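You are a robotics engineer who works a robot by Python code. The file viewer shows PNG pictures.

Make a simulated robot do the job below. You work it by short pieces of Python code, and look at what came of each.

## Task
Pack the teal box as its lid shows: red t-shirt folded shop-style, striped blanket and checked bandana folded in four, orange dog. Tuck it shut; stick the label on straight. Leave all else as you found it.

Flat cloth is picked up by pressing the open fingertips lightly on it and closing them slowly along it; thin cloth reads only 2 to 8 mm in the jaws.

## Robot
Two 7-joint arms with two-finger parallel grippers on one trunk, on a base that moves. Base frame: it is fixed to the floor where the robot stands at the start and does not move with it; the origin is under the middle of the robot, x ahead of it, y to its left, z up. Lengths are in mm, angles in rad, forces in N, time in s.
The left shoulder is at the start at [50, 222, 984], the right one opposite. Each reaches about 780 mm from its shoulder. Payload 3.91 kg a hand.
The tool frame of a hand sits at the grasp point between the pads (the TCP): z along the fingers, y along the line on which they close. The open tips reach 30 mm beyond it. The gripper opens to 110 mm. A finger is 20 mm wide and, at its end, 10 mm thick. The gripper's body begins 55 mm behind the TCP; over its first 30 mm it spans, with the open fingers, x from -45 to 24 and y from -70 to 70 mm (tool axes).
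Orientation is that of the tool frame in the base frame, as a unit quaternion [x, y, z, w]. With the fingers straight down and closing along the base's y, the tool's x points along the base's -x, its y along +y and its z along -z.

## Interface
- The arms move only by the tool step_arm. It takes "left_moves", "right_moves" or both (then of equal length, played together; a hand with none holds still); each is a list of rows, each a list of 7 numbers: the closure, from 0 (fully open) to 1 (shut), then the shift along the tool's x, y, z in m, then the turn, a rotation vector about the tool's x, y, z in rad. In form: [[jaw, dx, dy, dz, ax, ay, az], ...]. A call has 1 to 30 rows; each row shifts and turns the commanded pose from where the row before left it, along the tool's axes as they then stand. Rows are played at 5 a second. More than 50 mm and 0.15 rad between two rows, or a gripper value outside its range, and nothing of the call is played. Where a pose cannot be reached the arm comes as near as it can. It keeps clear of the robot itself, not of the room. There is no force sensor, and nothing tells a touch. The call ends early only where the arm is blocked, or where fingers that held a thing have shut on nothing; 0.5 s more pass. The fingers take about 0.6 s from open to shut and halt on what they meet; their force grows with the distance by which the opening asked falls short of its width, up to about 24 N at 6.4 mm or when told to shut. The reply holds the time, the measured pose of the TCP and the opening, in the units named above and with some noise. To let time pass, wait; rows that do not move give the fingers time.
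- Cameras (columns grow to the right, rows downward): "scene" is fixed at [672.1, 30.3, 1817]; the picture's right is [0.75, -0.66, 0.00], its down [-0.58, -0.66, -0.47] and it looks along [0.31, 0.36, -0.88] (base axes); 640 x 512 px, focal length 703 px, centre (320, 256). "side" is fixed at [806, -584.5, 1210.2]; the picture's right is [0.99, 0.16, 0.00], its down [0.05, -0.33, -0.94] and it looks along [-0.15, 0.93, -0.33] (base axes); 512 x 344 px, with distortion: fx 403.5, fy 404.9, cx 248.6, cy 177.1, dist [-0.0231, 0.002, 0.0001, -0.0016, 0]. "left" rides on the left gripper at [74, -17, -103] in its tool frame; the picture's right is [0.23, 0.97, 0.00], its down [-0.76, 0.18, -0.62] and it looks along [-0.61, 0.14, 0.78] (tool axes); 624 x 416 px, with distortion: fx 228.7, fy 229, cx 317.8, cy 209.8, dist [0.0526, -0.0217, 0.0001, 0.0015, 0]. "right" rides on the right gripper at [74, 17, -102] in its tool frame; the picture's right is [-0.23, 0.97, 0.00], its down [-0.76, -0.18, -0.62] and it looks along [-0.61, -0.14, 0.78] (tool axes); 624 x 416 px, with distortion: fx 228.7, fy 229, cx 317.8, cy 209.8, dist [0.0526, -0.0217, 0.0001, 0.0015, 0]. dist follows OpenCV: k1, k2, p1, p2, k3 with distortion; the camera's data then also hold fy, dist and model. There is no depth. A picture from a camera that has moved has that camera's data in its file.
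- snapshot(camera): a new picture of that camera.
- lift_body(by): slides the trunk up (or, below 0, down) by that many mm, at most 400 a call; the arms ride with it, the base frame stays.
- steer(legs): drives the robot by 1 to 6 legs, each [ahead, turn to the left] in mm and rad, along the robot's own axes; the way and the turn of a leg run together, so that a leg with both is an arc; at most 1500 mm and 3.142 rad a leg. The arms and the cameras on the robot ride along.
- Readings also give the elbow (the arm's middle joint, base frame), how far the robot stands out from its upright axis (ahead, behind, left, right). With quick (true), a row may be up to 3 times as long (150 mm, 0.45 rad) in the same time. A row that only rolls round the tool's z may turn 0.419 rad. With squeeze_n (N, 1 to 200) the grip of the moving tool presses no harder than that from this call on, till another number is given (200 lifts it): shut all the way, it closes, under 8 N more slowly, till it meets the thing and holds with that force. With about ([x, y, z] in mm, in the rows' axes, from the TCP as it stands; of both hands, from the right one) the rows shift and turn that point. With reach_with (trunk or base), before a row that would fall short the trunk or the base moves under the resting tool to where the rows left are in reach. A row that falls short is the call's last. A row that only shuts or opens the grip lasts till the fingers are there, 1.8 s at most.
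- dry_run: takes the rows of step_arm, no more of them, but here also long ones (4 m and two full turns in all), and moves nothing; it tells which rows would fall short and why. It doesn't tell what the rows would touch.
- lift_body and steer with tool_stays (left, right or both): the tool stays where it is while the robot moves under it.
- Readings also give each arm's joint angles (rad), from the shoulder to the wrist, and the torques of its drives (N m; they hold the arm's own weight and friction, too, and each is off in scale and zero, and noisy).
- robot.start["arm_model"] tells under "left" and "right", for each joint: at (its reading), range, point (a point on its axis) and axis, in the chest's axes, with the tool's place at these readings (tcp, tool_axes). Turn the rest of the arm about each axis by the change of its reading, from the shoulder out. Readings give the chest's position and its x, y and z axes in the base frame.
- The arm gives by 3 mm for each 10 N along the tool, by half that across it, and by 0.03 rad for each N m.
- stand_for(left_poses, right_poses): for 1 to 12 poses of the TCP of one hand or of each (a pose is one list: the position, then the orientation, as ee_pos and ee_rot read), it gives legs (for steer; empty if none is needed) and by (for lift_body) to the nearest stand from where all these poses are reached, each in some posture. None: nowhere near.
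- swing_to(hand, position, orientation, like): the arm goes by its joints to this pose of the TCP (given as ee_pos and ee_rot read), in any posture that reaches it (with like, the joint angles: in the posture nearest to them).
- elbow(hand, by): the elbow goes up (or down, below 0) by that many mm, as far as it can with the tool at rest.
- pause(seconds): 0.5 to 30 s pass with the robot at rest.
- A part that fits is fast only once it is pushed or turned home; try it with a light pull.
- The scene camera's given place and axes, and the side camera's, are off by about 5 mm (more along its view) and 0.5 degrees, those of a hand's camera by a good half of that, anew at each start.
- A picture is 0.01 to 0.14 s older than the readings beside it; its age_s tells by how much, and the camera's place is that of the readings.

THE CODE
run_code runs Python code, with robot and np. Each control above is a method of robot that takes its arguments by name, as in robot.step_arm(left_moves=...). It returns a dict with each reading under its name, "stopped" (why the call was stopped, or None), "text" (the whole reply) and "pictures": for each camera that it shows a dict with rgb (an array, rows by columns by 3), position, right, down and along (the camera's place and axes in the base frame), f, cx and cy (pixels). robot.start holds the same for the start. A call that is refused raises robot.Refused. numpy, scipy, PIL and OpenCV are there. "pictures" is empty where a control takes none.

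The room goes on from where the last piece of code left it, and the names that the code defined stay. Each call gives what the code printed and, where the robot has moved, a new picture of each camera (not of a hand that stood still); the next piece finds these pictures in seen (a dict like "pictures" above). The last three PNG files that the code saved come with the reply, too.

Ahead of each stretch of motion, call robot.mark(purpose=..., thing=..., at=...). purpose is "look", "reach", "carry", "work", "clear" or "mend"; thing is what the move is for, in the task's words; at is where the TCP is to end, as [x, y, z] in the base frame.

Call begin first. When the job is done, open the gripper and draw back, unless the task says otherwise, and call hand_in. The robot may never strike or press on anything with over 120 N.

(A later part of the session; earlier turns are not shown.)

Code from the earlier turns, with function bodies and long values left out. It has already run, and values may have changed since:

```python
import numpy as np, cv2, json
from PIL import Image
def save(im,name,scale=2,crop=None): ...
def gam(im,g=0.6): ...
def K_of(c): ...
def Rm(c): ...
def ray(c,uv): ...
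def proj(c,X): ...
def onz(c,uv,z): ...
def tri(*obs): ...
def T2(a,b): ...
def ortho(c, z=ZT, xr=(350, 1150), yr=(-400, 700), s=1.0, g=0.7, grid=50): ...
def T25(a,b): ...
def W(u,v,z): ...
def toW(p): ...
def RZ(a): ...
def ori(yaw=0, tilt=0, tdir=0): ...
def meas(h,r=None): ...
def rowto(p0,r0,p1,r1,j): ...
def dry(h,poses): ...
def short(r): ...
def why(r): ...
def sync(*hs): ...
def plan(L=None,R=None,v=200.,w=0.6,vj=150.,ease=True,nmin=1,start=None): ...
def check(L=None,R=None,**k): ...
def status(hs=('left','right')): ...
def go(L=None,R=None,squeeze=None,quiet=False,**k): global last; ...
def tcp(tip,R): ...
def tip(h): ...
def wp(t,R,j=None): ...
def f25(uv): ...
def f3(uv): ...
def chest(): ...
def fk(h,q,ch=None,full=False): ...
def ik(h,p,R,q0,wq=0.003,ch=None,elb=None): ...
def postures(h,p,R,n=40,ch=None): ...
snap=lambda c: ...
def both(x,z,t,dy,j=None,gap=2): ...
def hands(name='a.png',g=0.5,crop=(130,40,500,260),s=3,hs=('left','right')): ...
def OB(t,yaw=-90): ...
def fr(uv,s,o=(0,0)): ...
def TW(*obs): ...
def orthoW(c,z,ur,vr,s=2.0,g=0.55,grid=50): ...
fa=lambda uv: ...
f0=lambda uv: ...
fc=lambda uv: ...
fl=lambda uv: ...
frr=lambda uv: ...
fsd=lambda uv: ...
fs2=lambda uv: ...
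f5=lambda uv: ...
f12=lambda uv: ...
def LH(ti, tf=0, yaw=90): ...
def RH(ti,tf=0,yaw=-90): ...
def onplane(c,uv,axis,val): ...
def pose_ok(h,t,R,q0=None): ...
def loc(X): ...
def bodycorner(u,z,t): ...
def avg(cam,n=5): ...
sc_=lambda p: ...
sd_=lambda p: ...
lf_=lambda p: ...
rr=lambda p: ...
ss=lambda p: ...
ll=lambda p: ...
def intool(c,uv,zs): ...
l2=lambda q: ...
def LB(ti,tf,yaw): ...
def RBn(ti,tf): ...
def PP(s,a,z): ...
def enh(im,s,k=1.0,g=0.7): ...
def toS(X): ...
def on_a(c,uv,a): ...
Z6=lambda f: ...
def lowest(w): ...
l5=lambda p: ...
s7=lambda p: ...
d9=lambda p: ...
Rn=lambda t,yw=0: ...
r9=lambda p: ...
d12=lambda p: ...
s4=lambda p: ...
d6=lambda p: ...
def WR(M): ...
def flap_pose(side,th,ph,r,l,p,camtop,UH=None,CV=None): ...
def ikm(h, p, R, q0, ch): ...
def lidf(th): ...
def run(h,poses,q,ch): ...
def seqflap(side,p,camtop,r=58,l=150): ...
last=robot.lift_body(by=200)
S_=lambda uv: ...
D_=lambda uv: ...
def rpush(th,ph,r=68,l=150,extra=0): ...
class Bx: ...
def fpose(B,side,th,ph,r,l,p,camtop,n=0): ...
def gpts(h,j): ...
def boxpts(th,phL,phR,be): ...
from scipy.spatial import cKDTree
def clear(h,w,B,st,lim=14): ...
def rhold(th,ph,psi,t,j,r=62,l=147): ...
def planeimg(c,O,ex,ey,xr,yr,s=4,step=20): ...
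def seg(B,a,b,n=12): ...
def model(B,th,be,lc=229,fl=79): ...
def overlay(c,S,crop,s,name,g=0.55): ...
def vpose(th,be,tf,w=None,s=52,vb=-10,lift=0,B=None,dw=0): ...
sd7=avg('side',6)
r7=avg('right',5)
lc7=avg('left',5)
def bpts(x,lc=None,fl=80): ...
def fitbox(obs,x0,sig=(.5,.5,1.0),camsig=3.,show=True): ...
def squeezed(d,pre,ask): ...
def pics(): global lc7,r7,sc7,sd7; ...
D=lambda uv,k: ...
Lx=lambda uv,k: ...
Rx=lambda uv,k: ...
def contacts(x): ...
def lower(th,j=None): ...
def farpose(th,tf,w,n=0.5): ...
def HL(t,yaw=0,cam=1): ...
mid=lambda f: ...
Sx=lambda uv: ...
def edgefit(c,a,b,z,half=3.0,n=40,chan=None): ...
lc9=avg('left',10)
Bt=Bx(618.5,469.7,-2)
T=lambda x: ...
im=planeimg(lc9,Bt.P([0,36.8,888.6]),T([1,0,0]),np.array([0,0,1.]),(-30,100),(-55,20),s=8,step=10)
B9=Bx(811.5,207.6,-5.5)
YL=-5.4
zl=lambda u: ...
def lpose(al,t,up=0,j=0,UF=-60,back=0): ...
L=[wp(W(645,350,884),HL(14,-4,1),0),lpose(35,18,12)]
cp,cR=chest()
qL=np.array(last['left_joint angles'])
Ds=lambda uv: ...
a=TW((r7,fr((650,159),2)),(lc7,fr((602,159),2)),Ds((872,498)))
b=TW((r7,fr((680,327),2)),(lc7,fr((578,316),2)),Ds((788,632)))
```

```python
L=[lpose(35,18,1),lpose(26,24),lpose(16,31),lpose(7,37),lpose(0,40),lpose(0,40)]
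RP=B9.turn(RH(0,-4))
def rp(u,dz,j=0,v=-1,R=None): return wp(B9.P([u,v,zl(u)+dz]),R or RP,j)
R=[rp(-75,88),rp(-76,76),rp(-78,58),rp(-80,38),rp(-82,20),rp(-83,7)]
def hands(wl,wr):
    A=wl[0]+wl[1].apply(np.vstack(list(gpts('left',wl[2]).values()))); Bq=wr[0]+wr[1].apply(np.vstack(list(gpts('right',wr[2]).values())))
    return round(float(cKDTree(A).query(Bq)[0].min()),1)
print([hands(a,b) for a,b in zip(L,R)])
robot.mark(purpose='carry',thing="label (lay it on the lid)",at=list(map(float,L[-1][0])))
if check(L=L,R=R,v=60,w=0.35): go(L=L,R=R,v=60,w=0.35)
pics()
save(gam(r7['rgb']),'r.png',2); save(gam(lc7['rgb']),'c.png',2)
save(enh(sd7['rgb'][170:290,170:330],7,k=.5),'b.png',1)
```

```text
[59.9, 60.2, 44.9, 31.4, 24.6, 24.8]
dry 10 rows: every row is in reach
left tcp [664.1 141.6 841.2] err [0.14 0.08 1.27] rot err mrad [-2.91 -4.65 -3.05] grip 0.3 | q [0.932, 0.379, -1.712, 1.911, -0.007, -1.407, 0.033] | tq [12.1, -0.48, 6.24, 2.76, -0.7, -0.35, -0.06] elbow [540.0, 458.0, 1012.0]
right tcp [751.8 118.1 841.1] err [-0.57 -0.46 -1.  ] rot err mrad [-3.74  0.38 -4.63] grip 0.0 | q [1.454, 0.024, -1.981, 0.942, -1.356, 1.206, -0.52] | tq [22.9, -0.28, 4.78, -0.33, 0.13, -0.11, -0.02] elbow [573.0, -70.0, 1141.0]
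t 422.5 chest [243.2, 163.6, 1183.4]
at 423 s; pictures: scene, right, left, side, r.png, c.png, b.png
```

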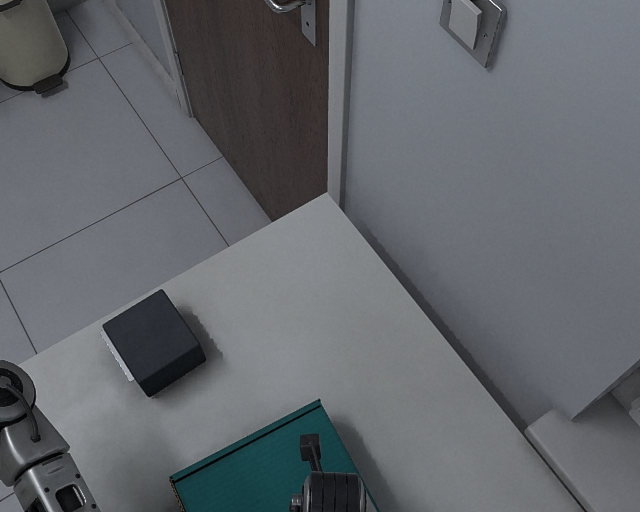

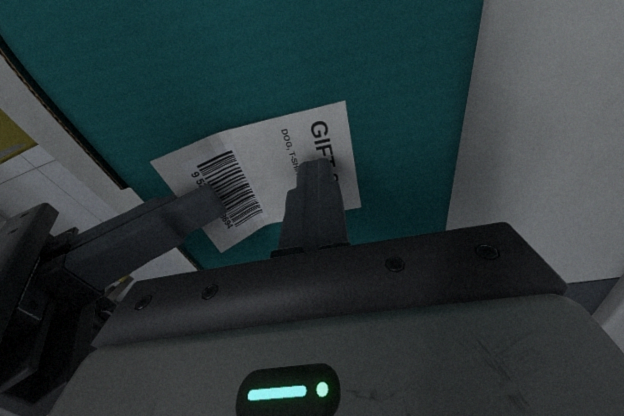

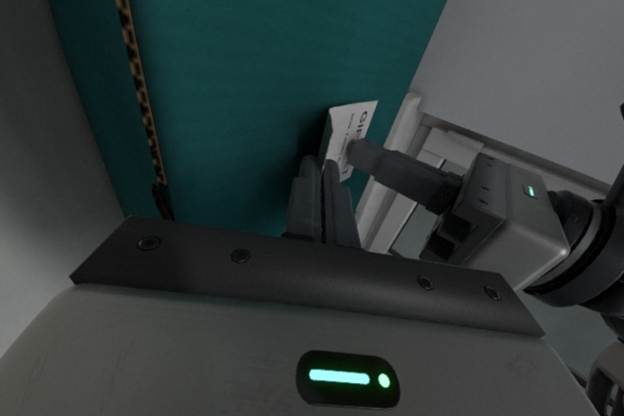

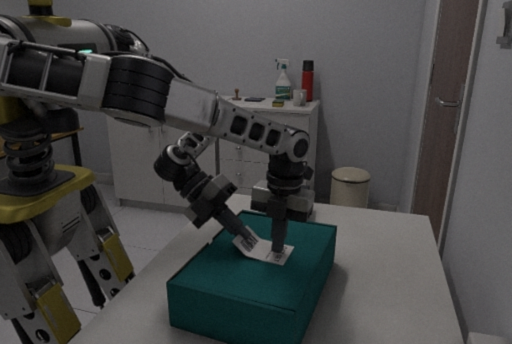

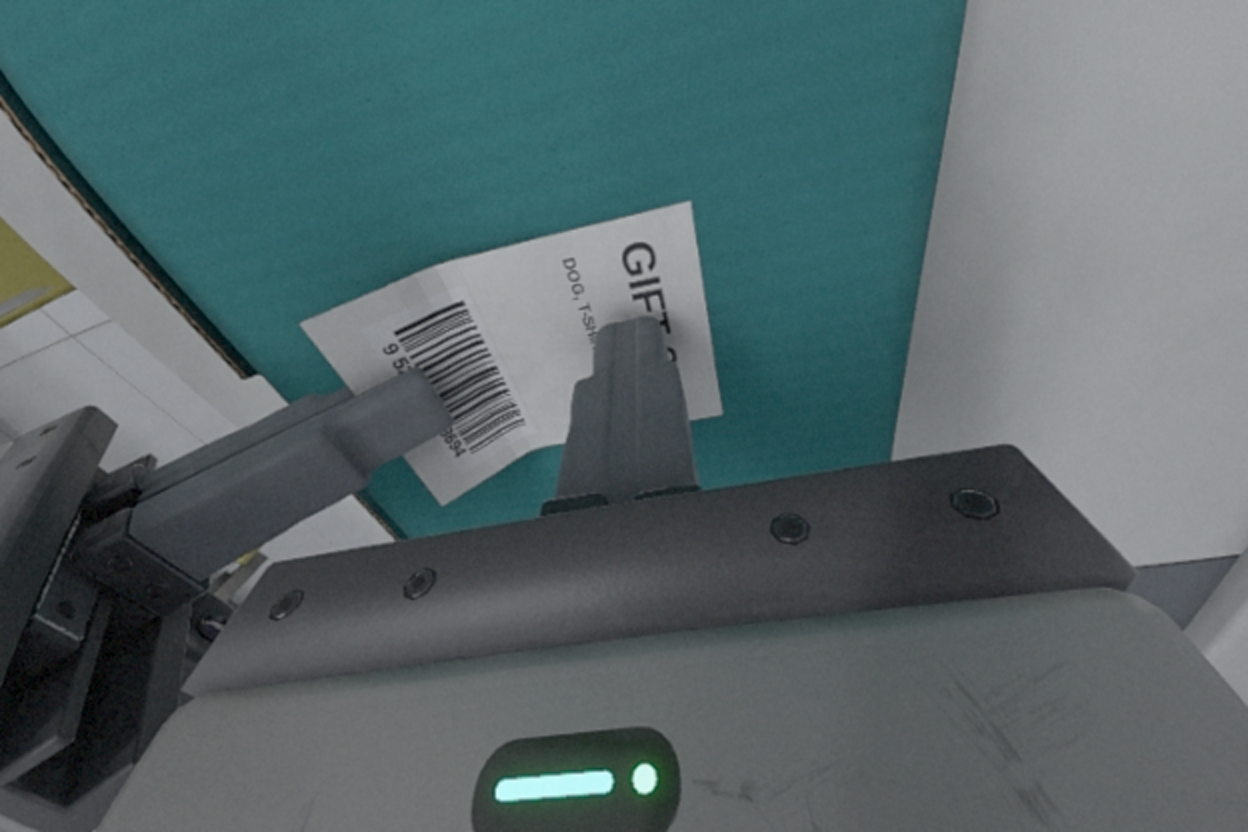

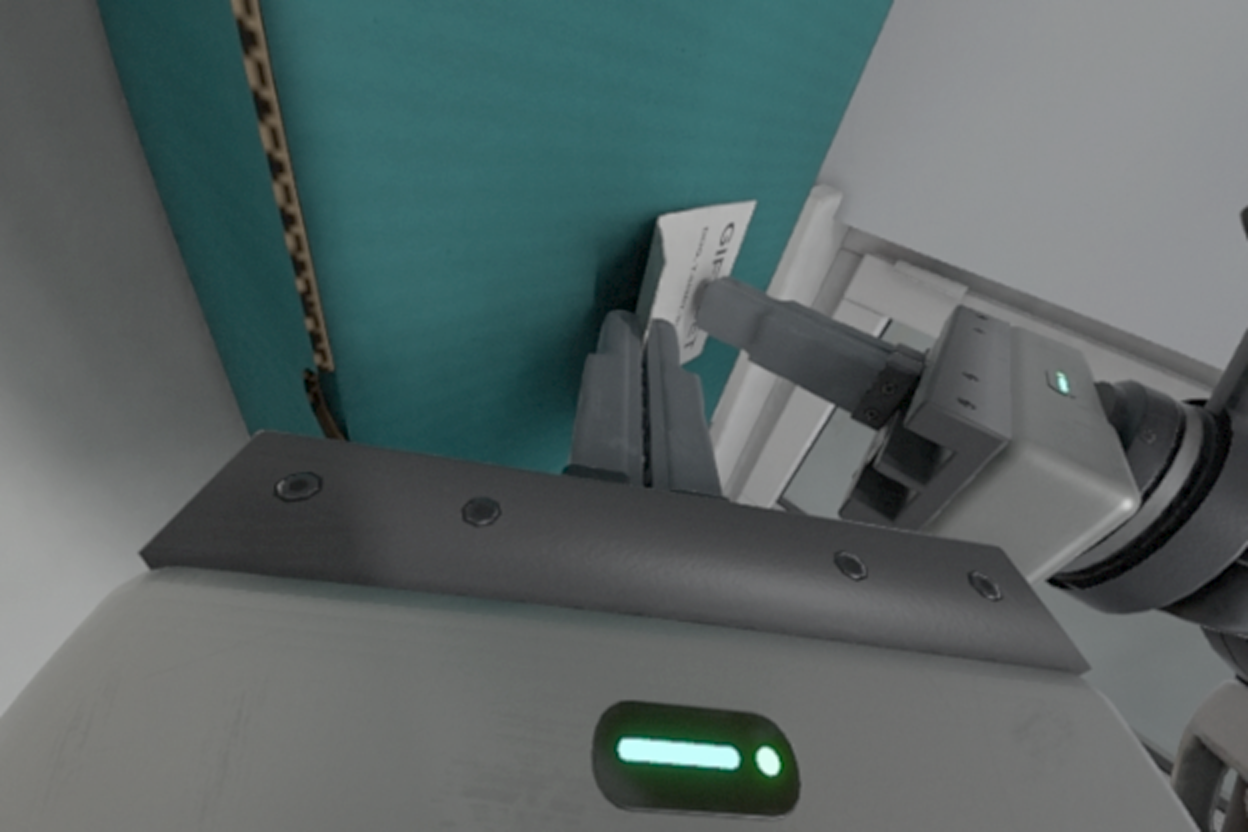

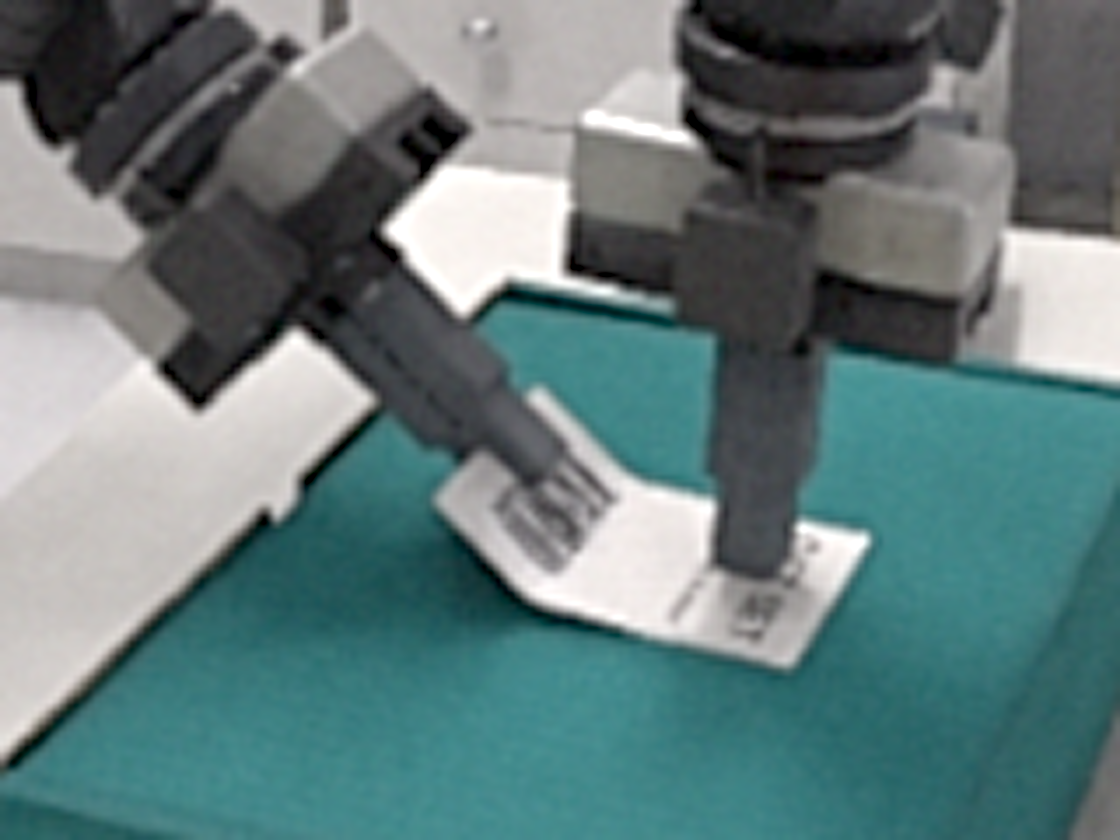

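```python
e1=edgefit(r7,fr((691,201),2),fr((722,414),2),806,half=2.5); e2=edgefit(r7,fr((966,2),2),fr((892,455),2),806); e3=edgefit(r7,fr((460,258),2),fr((691,201),2),805.5,half=2.5)
print(e1,e2,e3)
if abs(e1[1]-e2[1])<1.5:
    robot.mark(purpose='work',thing="label (press it on)",at=list(map(float,rp(-85,-2)[0])))
    go(R=[rp(-85,-2)],v=20)
    robot.mark(purpose='clear',thing="label",at=list(map(float,tcp(B9.P([-270,110,900]),HL(34,YL,1)))))
    L=[lpose(0,40,1.5,9),lpose(0,40,1,11,back=14),lpose(0,40,0,14,back=36)]
    go(L=L,v=60,vj=25)
pics()
save(gam(r7['rgb']),'r.png',2); save(gam(lc7['rgb']),'c.png',2)
save(enh(sd7['rgb'][170:290,170:330],7,k=.5),'b.png',1)
```

```text
(array([752.7, 216.2]), -5.32, 0.08) (array([814.9, 217.5]), -5.8, 0.07) (array([721.9, 252.4]), -4.64, 0.09)
right tcp [749.9 118.9 834.9] err [-0.52 -0.1   1.84] rot err mrad [-2.49 -1.18 -4.68] grip 0.0 | q [1.442, 0.021, -1.986, 0.939, -1.361, 1.194, -0.517] | tq [18.18, -0.8, 3.5, -0.91, -0.01, -0.36, -0.13] elbow [573.0, -69.0, 1137.0]
t 423.5 chest [242.8, 163.6, 1183.5]
left tcp [636.8 147.4 864.4] err [-0.26 -0.23  1.33] rot err mrad [-1.54 -9.27 -3.67] grip 13.0 | q [0.929, 0.4, -1.71, 2.049, -0.016, -1.525, 0.026] | tq [9.96, -0.53, 6.04, 2.94, -0.69, -0.21, -0.07] elbow [538.0, 464.0, 1012.0]
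t 425.1 chest [242.8, 163.7, 1183.4]
at 425 s; pictures: scene, right, left, side, r.png, c.png, b.png
```

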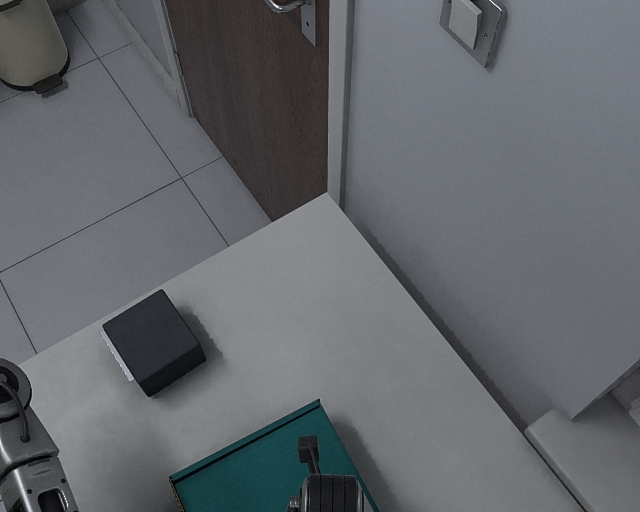

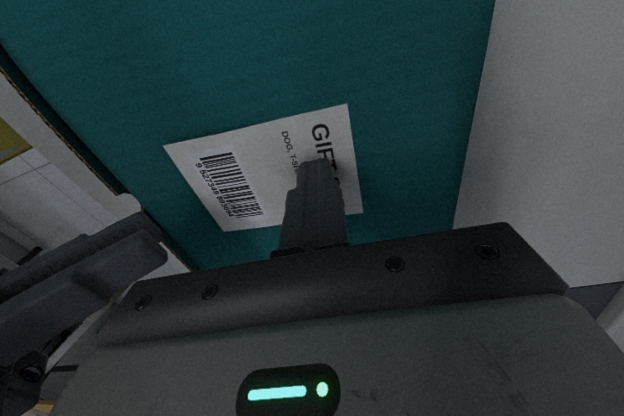

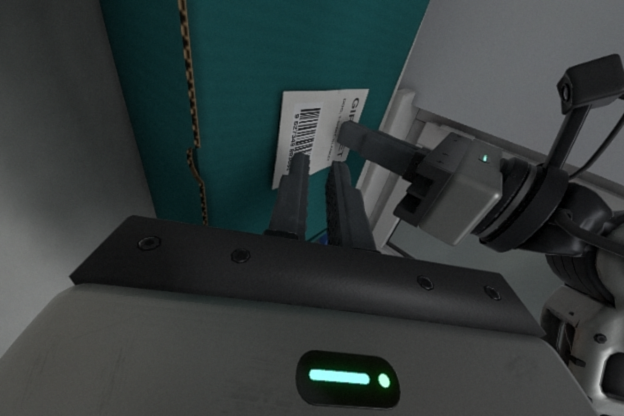

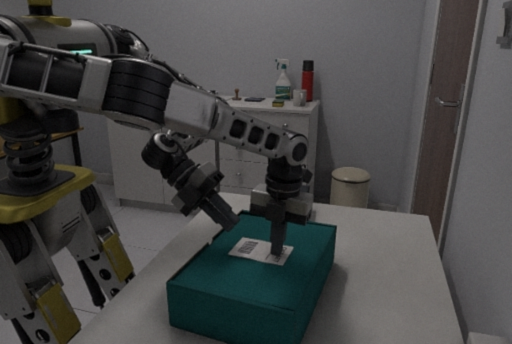

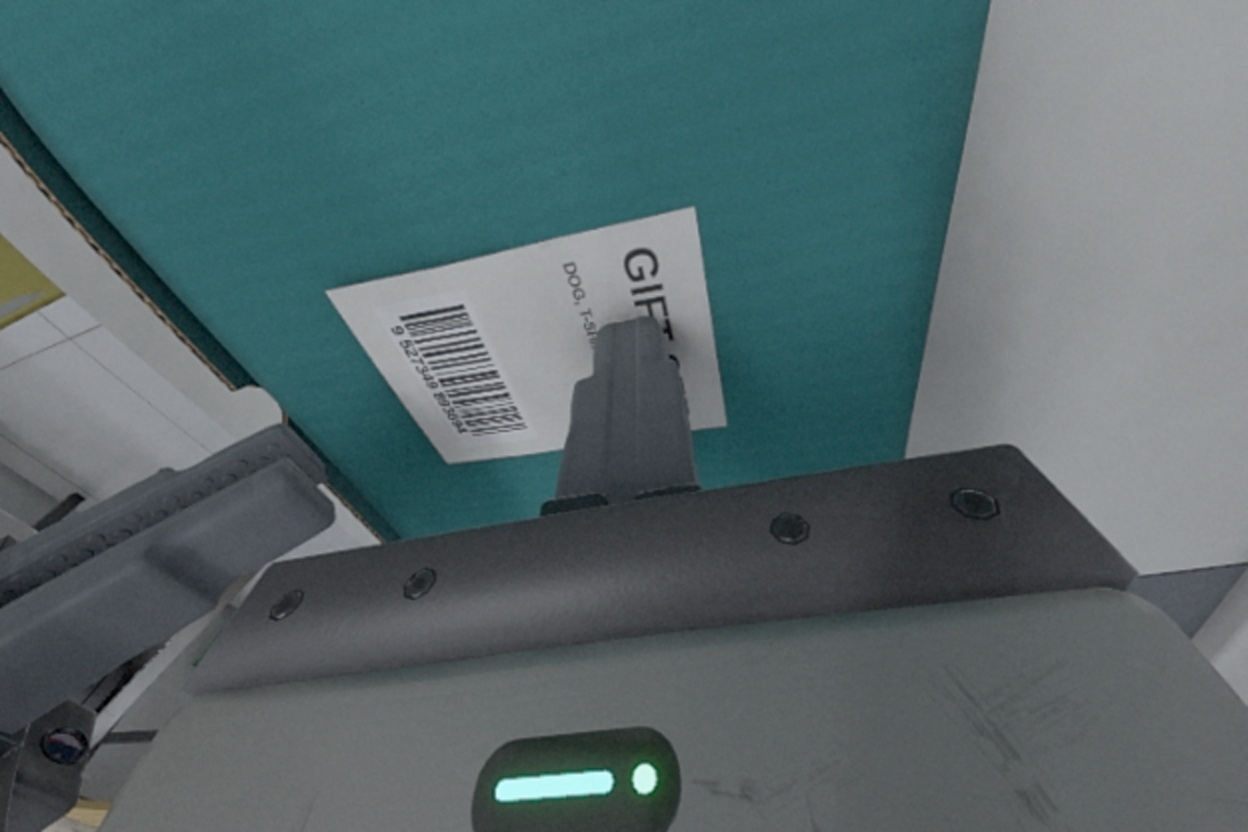

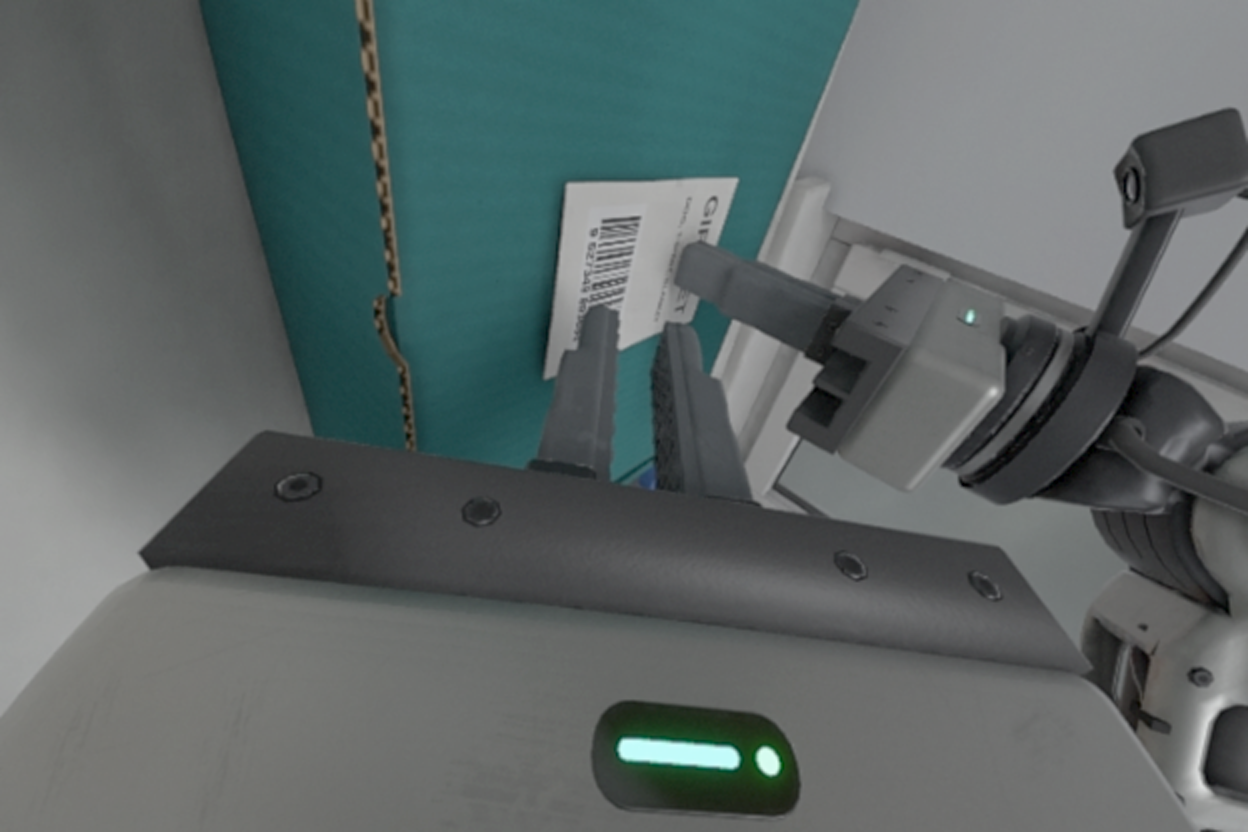

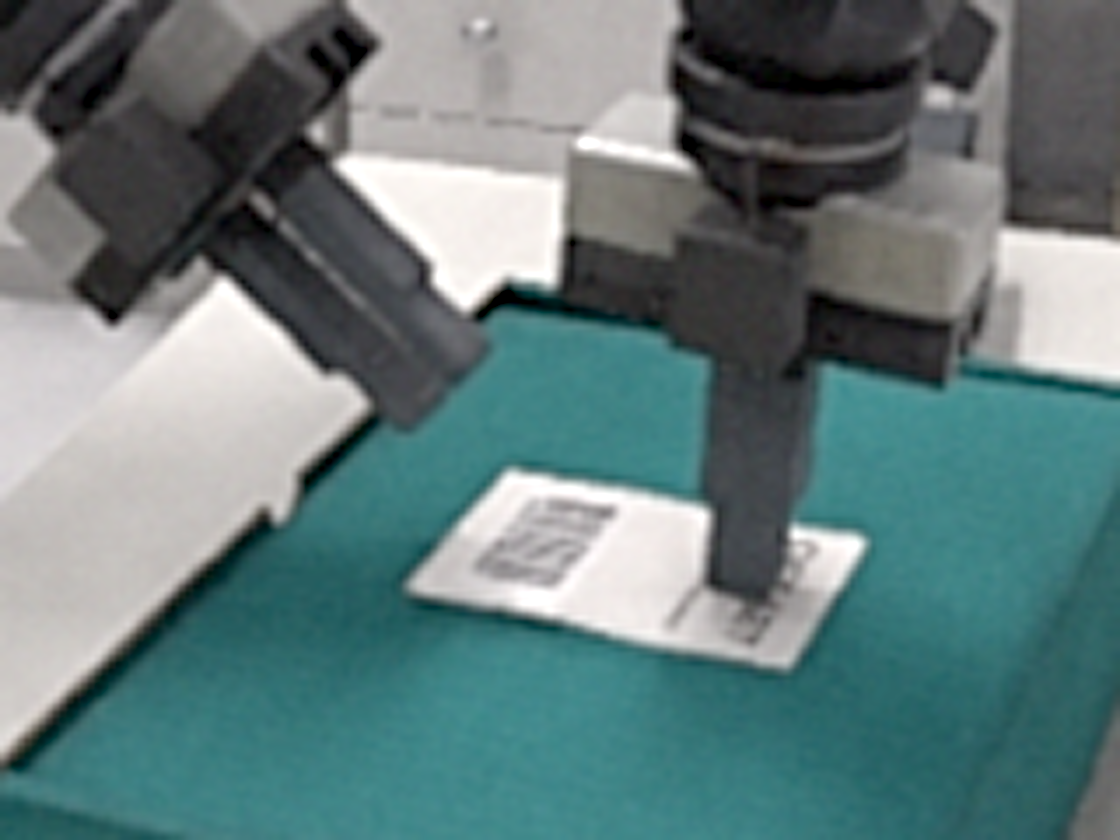

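```python
for a,b in (((327,291),(566,182)),((695,206),(738,178)),((449,463),(544,378))):
    X,e=TW((r7,fr(a,2)),(lc7,fr(b,2))); print(B9.fromW(X),e)
zl=lambda u:807+0.034*u
RP0=B9.turn(RH(0,0))
Lend=wp(B9.P([-265,215,905]),HL(36,YL,1),70)
L=[lpose(0,40,8,24,back=62),wp(B9.P([-235,70,890]),HL(38,YL,1),45),Lend]
R=[rp(-90,7),rp(-116,7,R=RP0),rp(-120,-1.5,R=RP0)]
rows,poses=plan(L,R,v=[120,200,200]); print([hands(a,b) for a,b in zip(poses['left'],poses['right'])])
robot.mark(purpose='work',thing="label (press it on)",at=list(map(float,rp(-157,-1.5,R=RP0)[0])))
if check(L=L,R=R,v=[120,200,200]):
    go(L=L,R=R,v=[120,200,200])
    go(R=[rp(-124,6,R=RP0),rp(-153,8,R=RP0),rp(-157,-1.5,R=RP0)],v=[35,90,25])
print(B9.to(tip('right')))
pics()
save(gam(r7['rgb']),'r.png',2); save(gam(lc7['rgb']),'c.png',2)
save(enh(sd7['rgb'][190:344,160:345],6,k=.5),'b.png',1)
```

```text
[-175.1   37.8  804.5] [1.6, 1.6]
[-60.1  38.1 804.3] [1.4, 1.4]
[-173.4  -37.9  804.7] [2.0, 2.0]
[34.7, 32.9, 29.3, 39.6, 68.9, 102.0, 122.9, 147.0, 159.6]
dry 9 rows: left hand would fall short: row 6, 7, 8, 9 (row 6: joint 4 at its end (1 is at the shoulder); short by 9.0 mm and 0.0 rad; the last pose is in reach with the trunk moved by 50.0 mm; with reach_with the robot looks for a place from which the rows are in reach)
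[-85.61  -1.15 804.07]
at 425 s; pictures: scene, side, r.png, c.png, b.png
```

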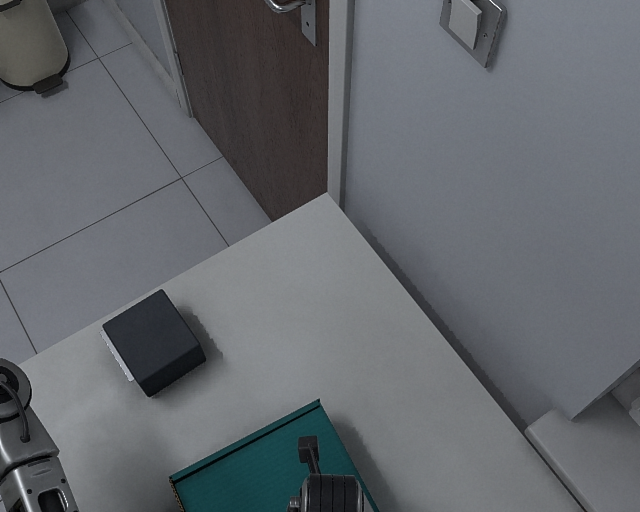

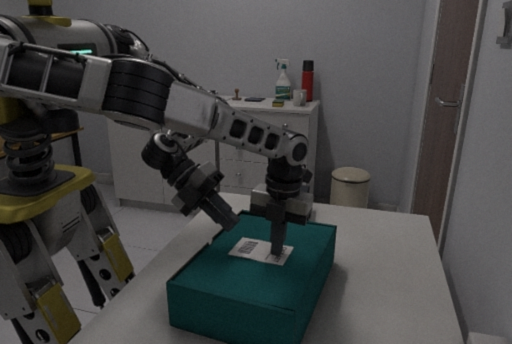

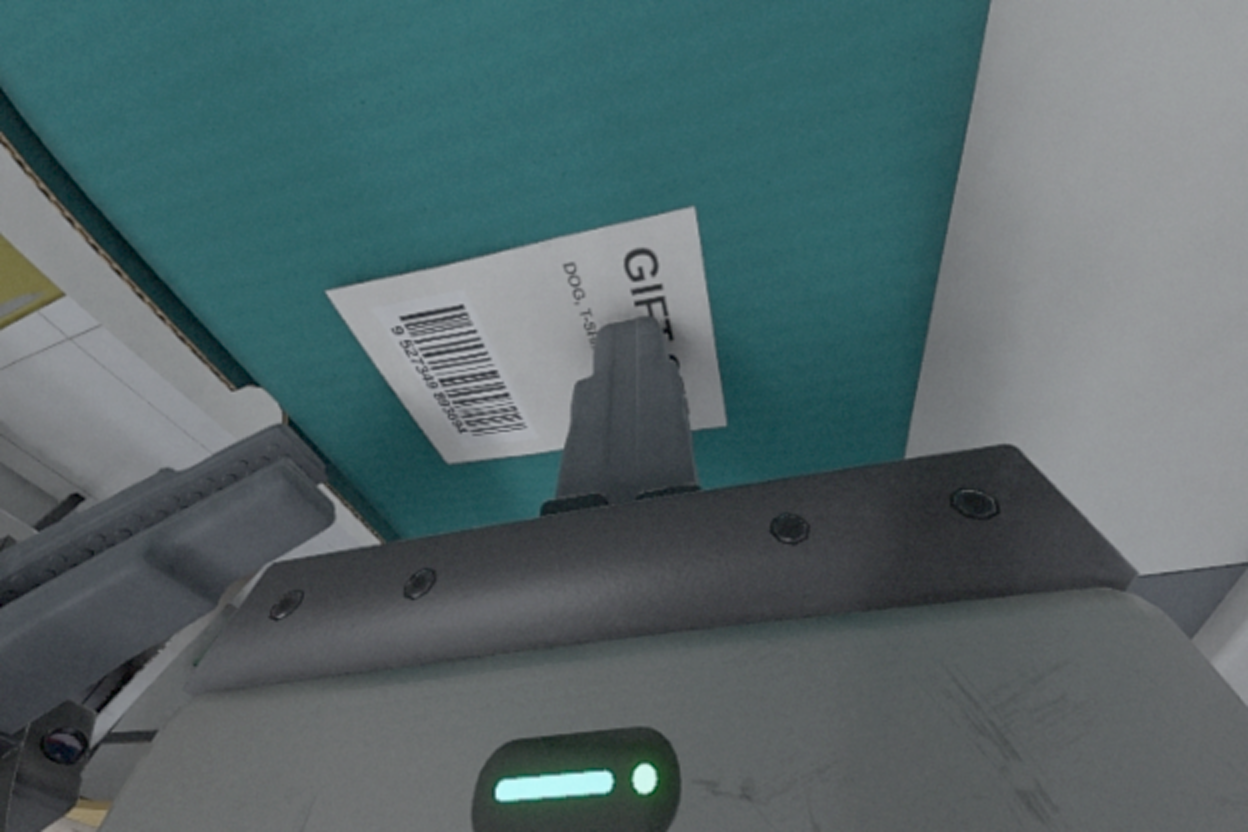

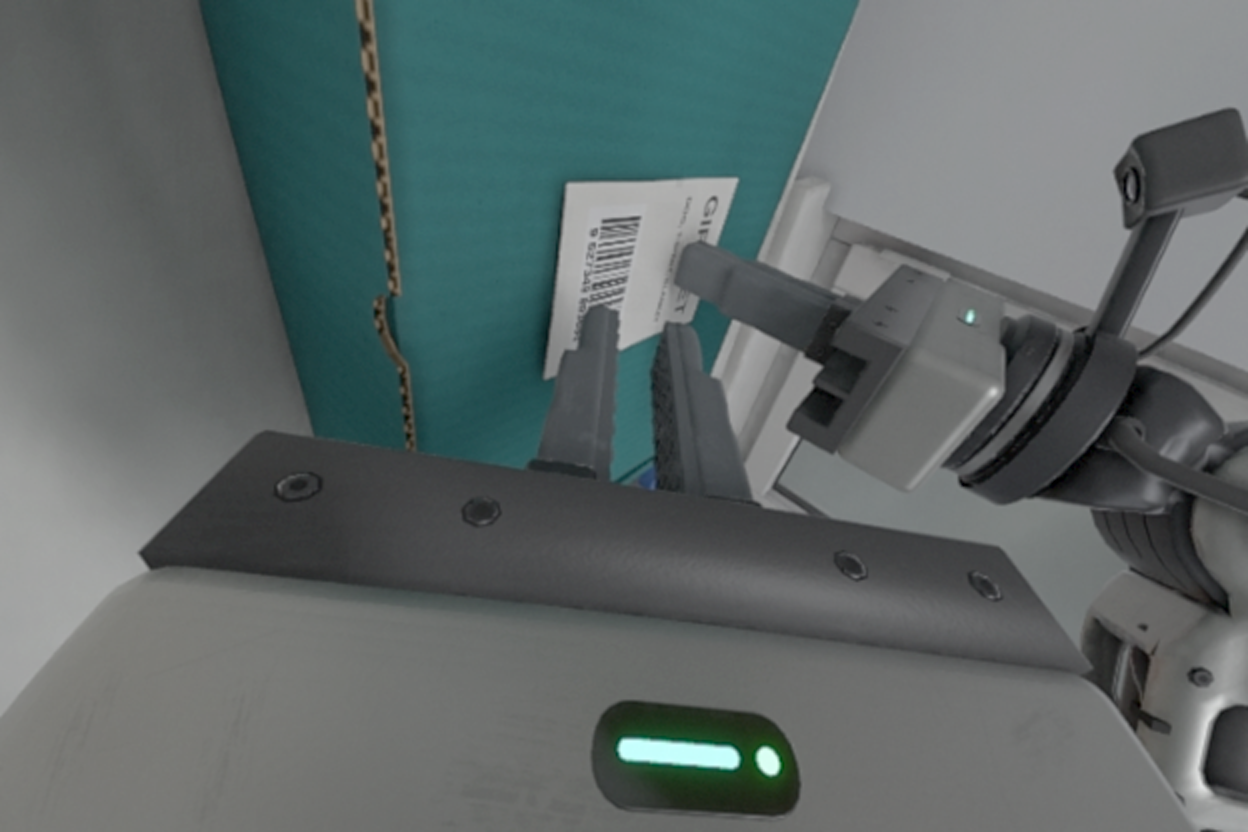

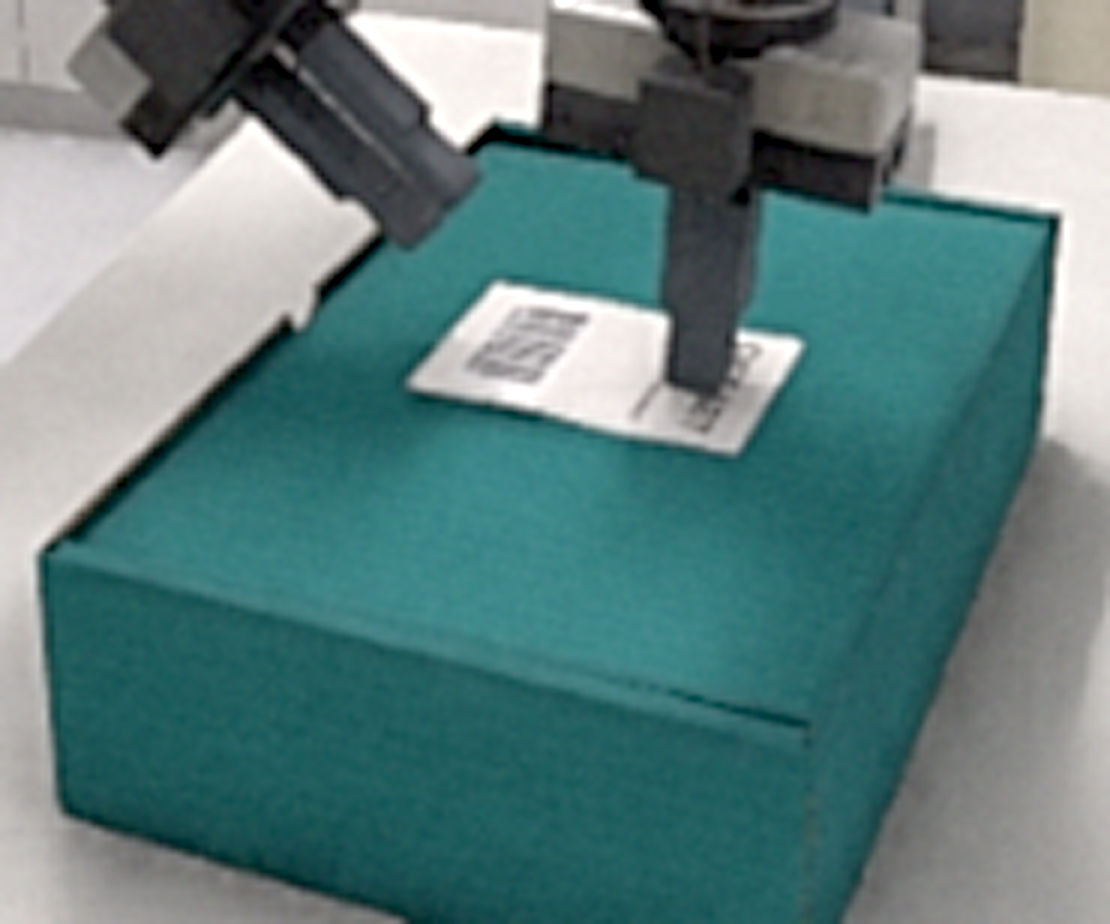

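```python
L=[wp(B9.P([-196,30,866]),HL(37,YL,1),24),wp(B9.P([-192,125,884]),HL(33,YL,1),45),wp(B9.P([-175,250,892]),HL(29,YL,1),70)]
R=[rp(-88,7),rp(-116,7,R=RP0),rp(-120,-1.5,R=RP0)]
rows,poses=plan(L,R,v=[120,200,200]); print([hands(a,b) for a,b in zip(poses['left'],poses['right'])])
if check(L=L,R=R,v=[120,200,200]):
    go(L=L,R=R,v=[120,200,200])
    go(R=[rp(-124,6,R=RP0),rp(-153,8,R=RP0),rp(-157,-1.5,R=RP0)],v=[35,90,25])
print(B9.to(tip('right')))
pics()
save(gam(r7['rgb']),'r.png',2); save(gam(lc7['rgb']),'c.png',2)
save(enh(sd7['rgb'][190:344,160:345],6,k=.5),'b.png',1)
```

```text
[36.3, 36.9, 30.2, 52.3, 60.4, 74.2, 101.0, 133.0, 147.8]
dry 9 rows: every row is in reach
left tcp [691.2 390.4 907.1] err [0.14 0.37 0.56] rot err mrad [-2.73 -3.68 -1.69] grip 69.9 | q [1.021, 1.293, -1.744, 2.236, -0.29, -0.829, 0.143] | tq [7.08, 2.27, 6.51, 2.77, -0.64, -0.34, -0.06] elbow [411.0, 657.0, 1129.0]
right tcp [713.9 127.  832.5] err [-0.36 -0.28  1.08] rot err mrad [ 0.63  5.62 -6.  ] grip 0.0 | q [1.511, 0.073, -2.073, 1.222, -1.44, 1.079, -0.279] | tq [19.45, -0.16, 4.69, -0.49, 0.04, -0.16, -0.07] elbow [574.0, -86.0, 1157.0]
t 427.3 chest [242.9, 163.7, 1184.1]
right tcp [677.6 135.3 830.9] err [-0.6  -0.23  0.74] rot err mrad [-2.18  5.94 -6.  ] grip 0.0 | q [1.538, 0.093, -2.098, 1.389, -1.496, 1.049, -0.124] | tq [18.05, 0.17, 4.9, -0.38, -0.09, -0.3, -0.06] elbow [574.0, -92.0, 1164.0]
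t 429.0 chest [243.0, 163.6, 1184.1]
[-157.69   -1.46  800.9 ]
at 429 s; pictures: scene, right, left, side, r.png, c.png, b.png
```

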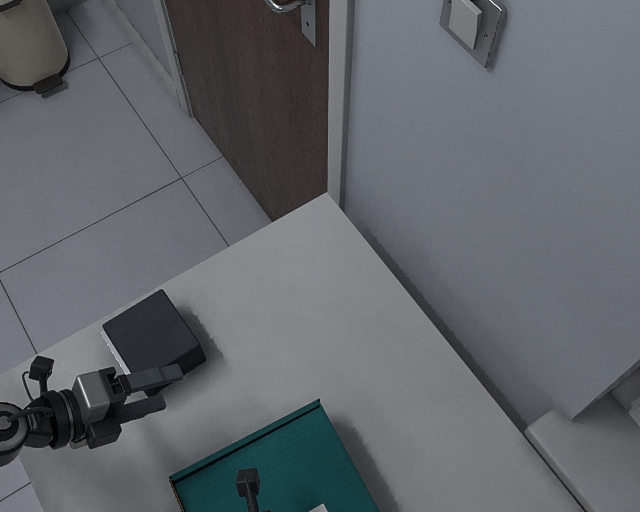

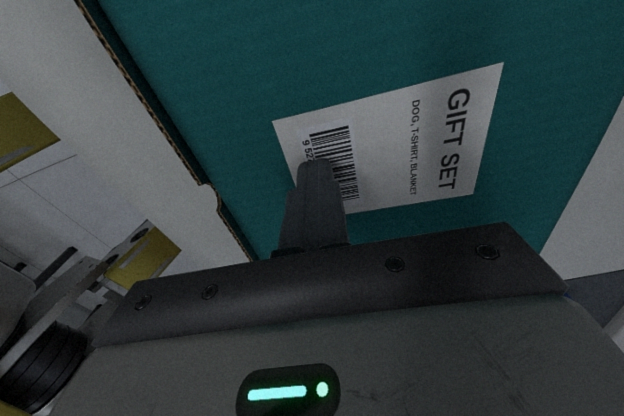

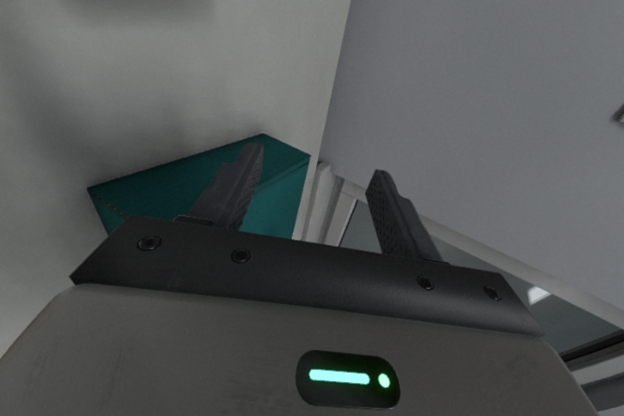

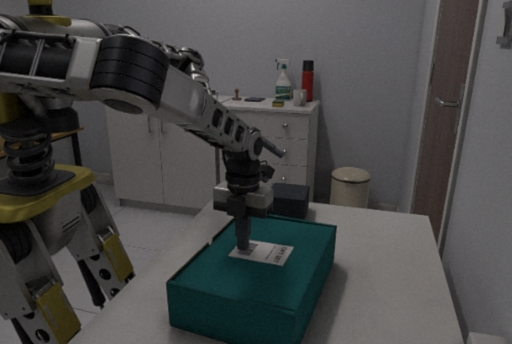

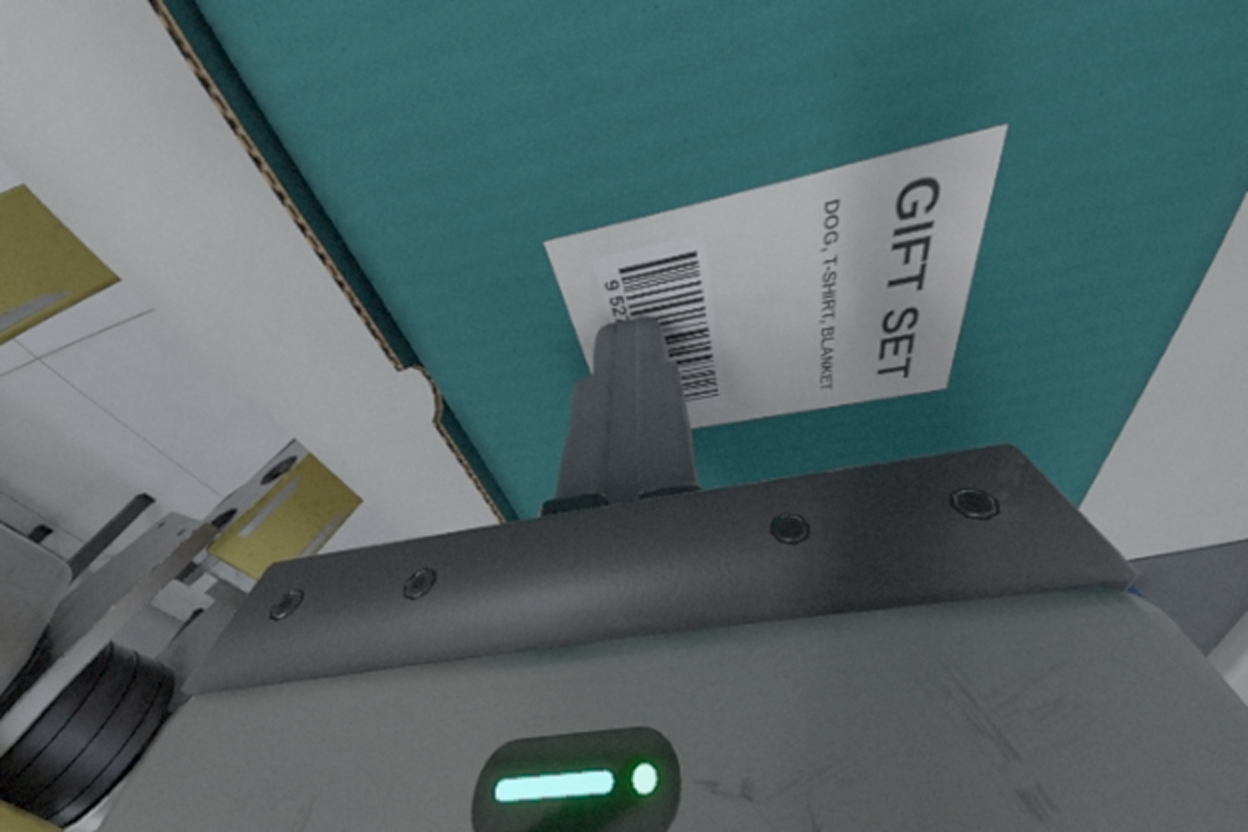

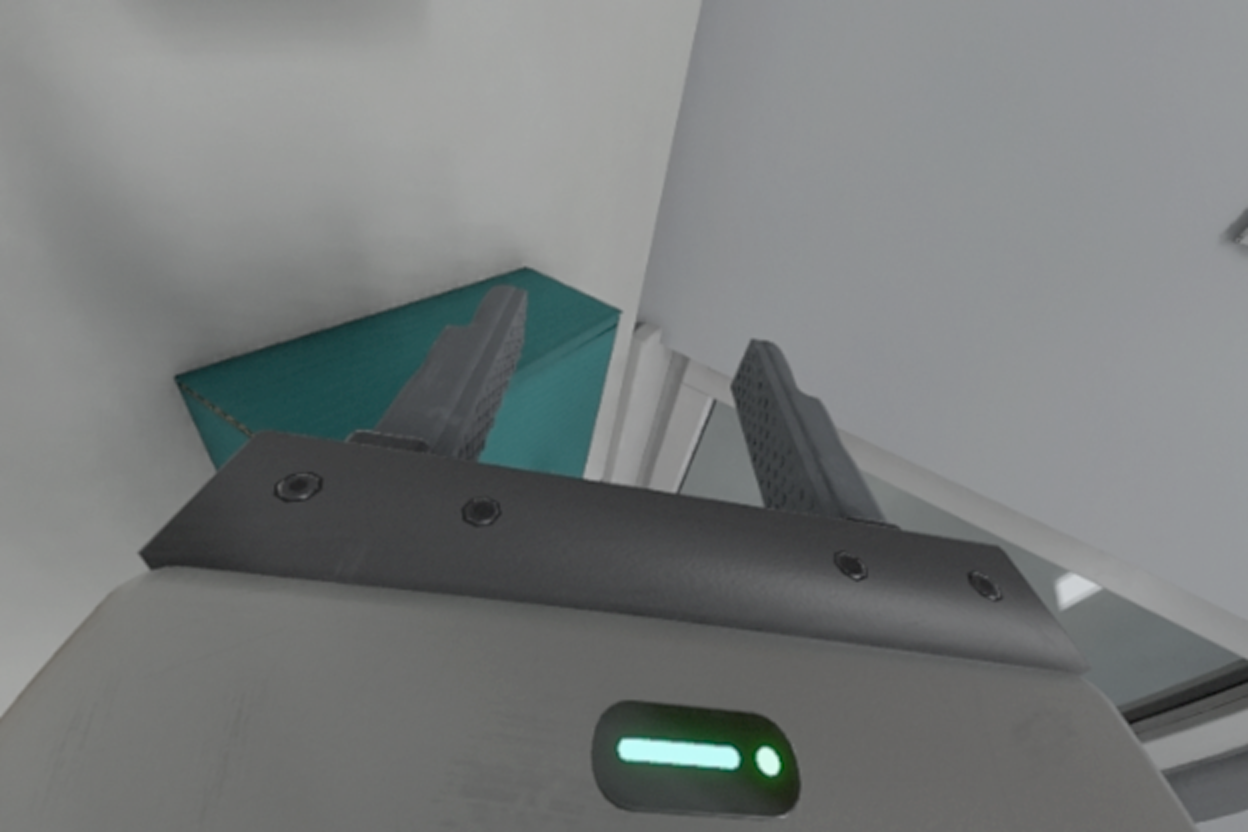

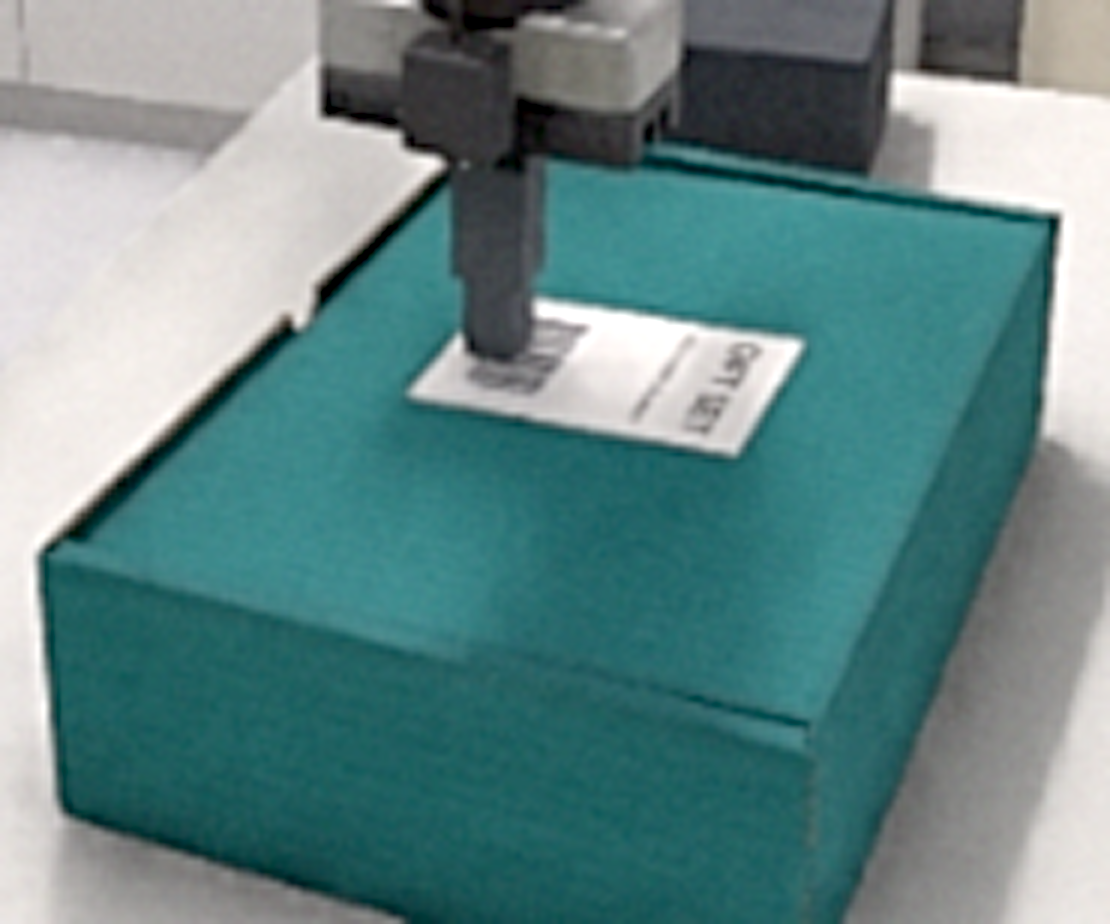

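```python
go(R=[rp(-157,-3.2,R=RP0)],v=15)
Rend=wp(B9.P([-160,-30,915]),RP0,70)
robot.mark(purpose='clear',thing="label",at=list(map(float,Rend[0])))
go(R=[rp(-157,14,0,R=RP0),wp(B9.P([-158,-8,865]),RP0,36),Rend],v=[70,160,160])
pics()
save(gam(r7['rgb']),'r.png',2)
save(enh(sd7['rgb'][190:344,160:345],6,k=.5),'b.png',1)
T=lambda x:B9.P(x)-B9.P([0,0,0])
Image.fromarray(planeimg(r7,B9.P([0,0,807]),T([0,-1,0]),T([1,0,0.034]),(-70,180),(-250,15),s=4,step=50)).save('a.png')
```

```text
right tcp [677.6 135.3 830.7] err [-0.6  -0.23  2.24] rot err mrad [ 0.63  5.62 -6.  ] grip 0.0 | q [1.538, 0.093, -2.098, 1.389, -1.497, 1.047, -0.124] | tq [16.83, -0.3, 4.08, -0.47, -0.16, -0.35, -0.09] elbow [574.0, -92.0, 1164.0]
t 429.7 chest [242.7, 163.6, 1184.1]
right tcp [668.9 107.8 944.3] err [ 0.1  -0.13 -0.7 ] rot err mrad [ 2.81 -0.32 -3.19] grip 69.9 | q [1.784, 0.258, -2.002, 1.642, -1.377, 1.187, -0.11] | tq [19.05, 0.25, 6.17, -0.83, 0.16, -0.04, -0.08] elbow [561.0, -139.0, 1238.0]
t 431.6 chest [243.3, 163.7, 1184.2]
at 432 s; pictures: scene, right, side, r.png, b.png, a.png
```

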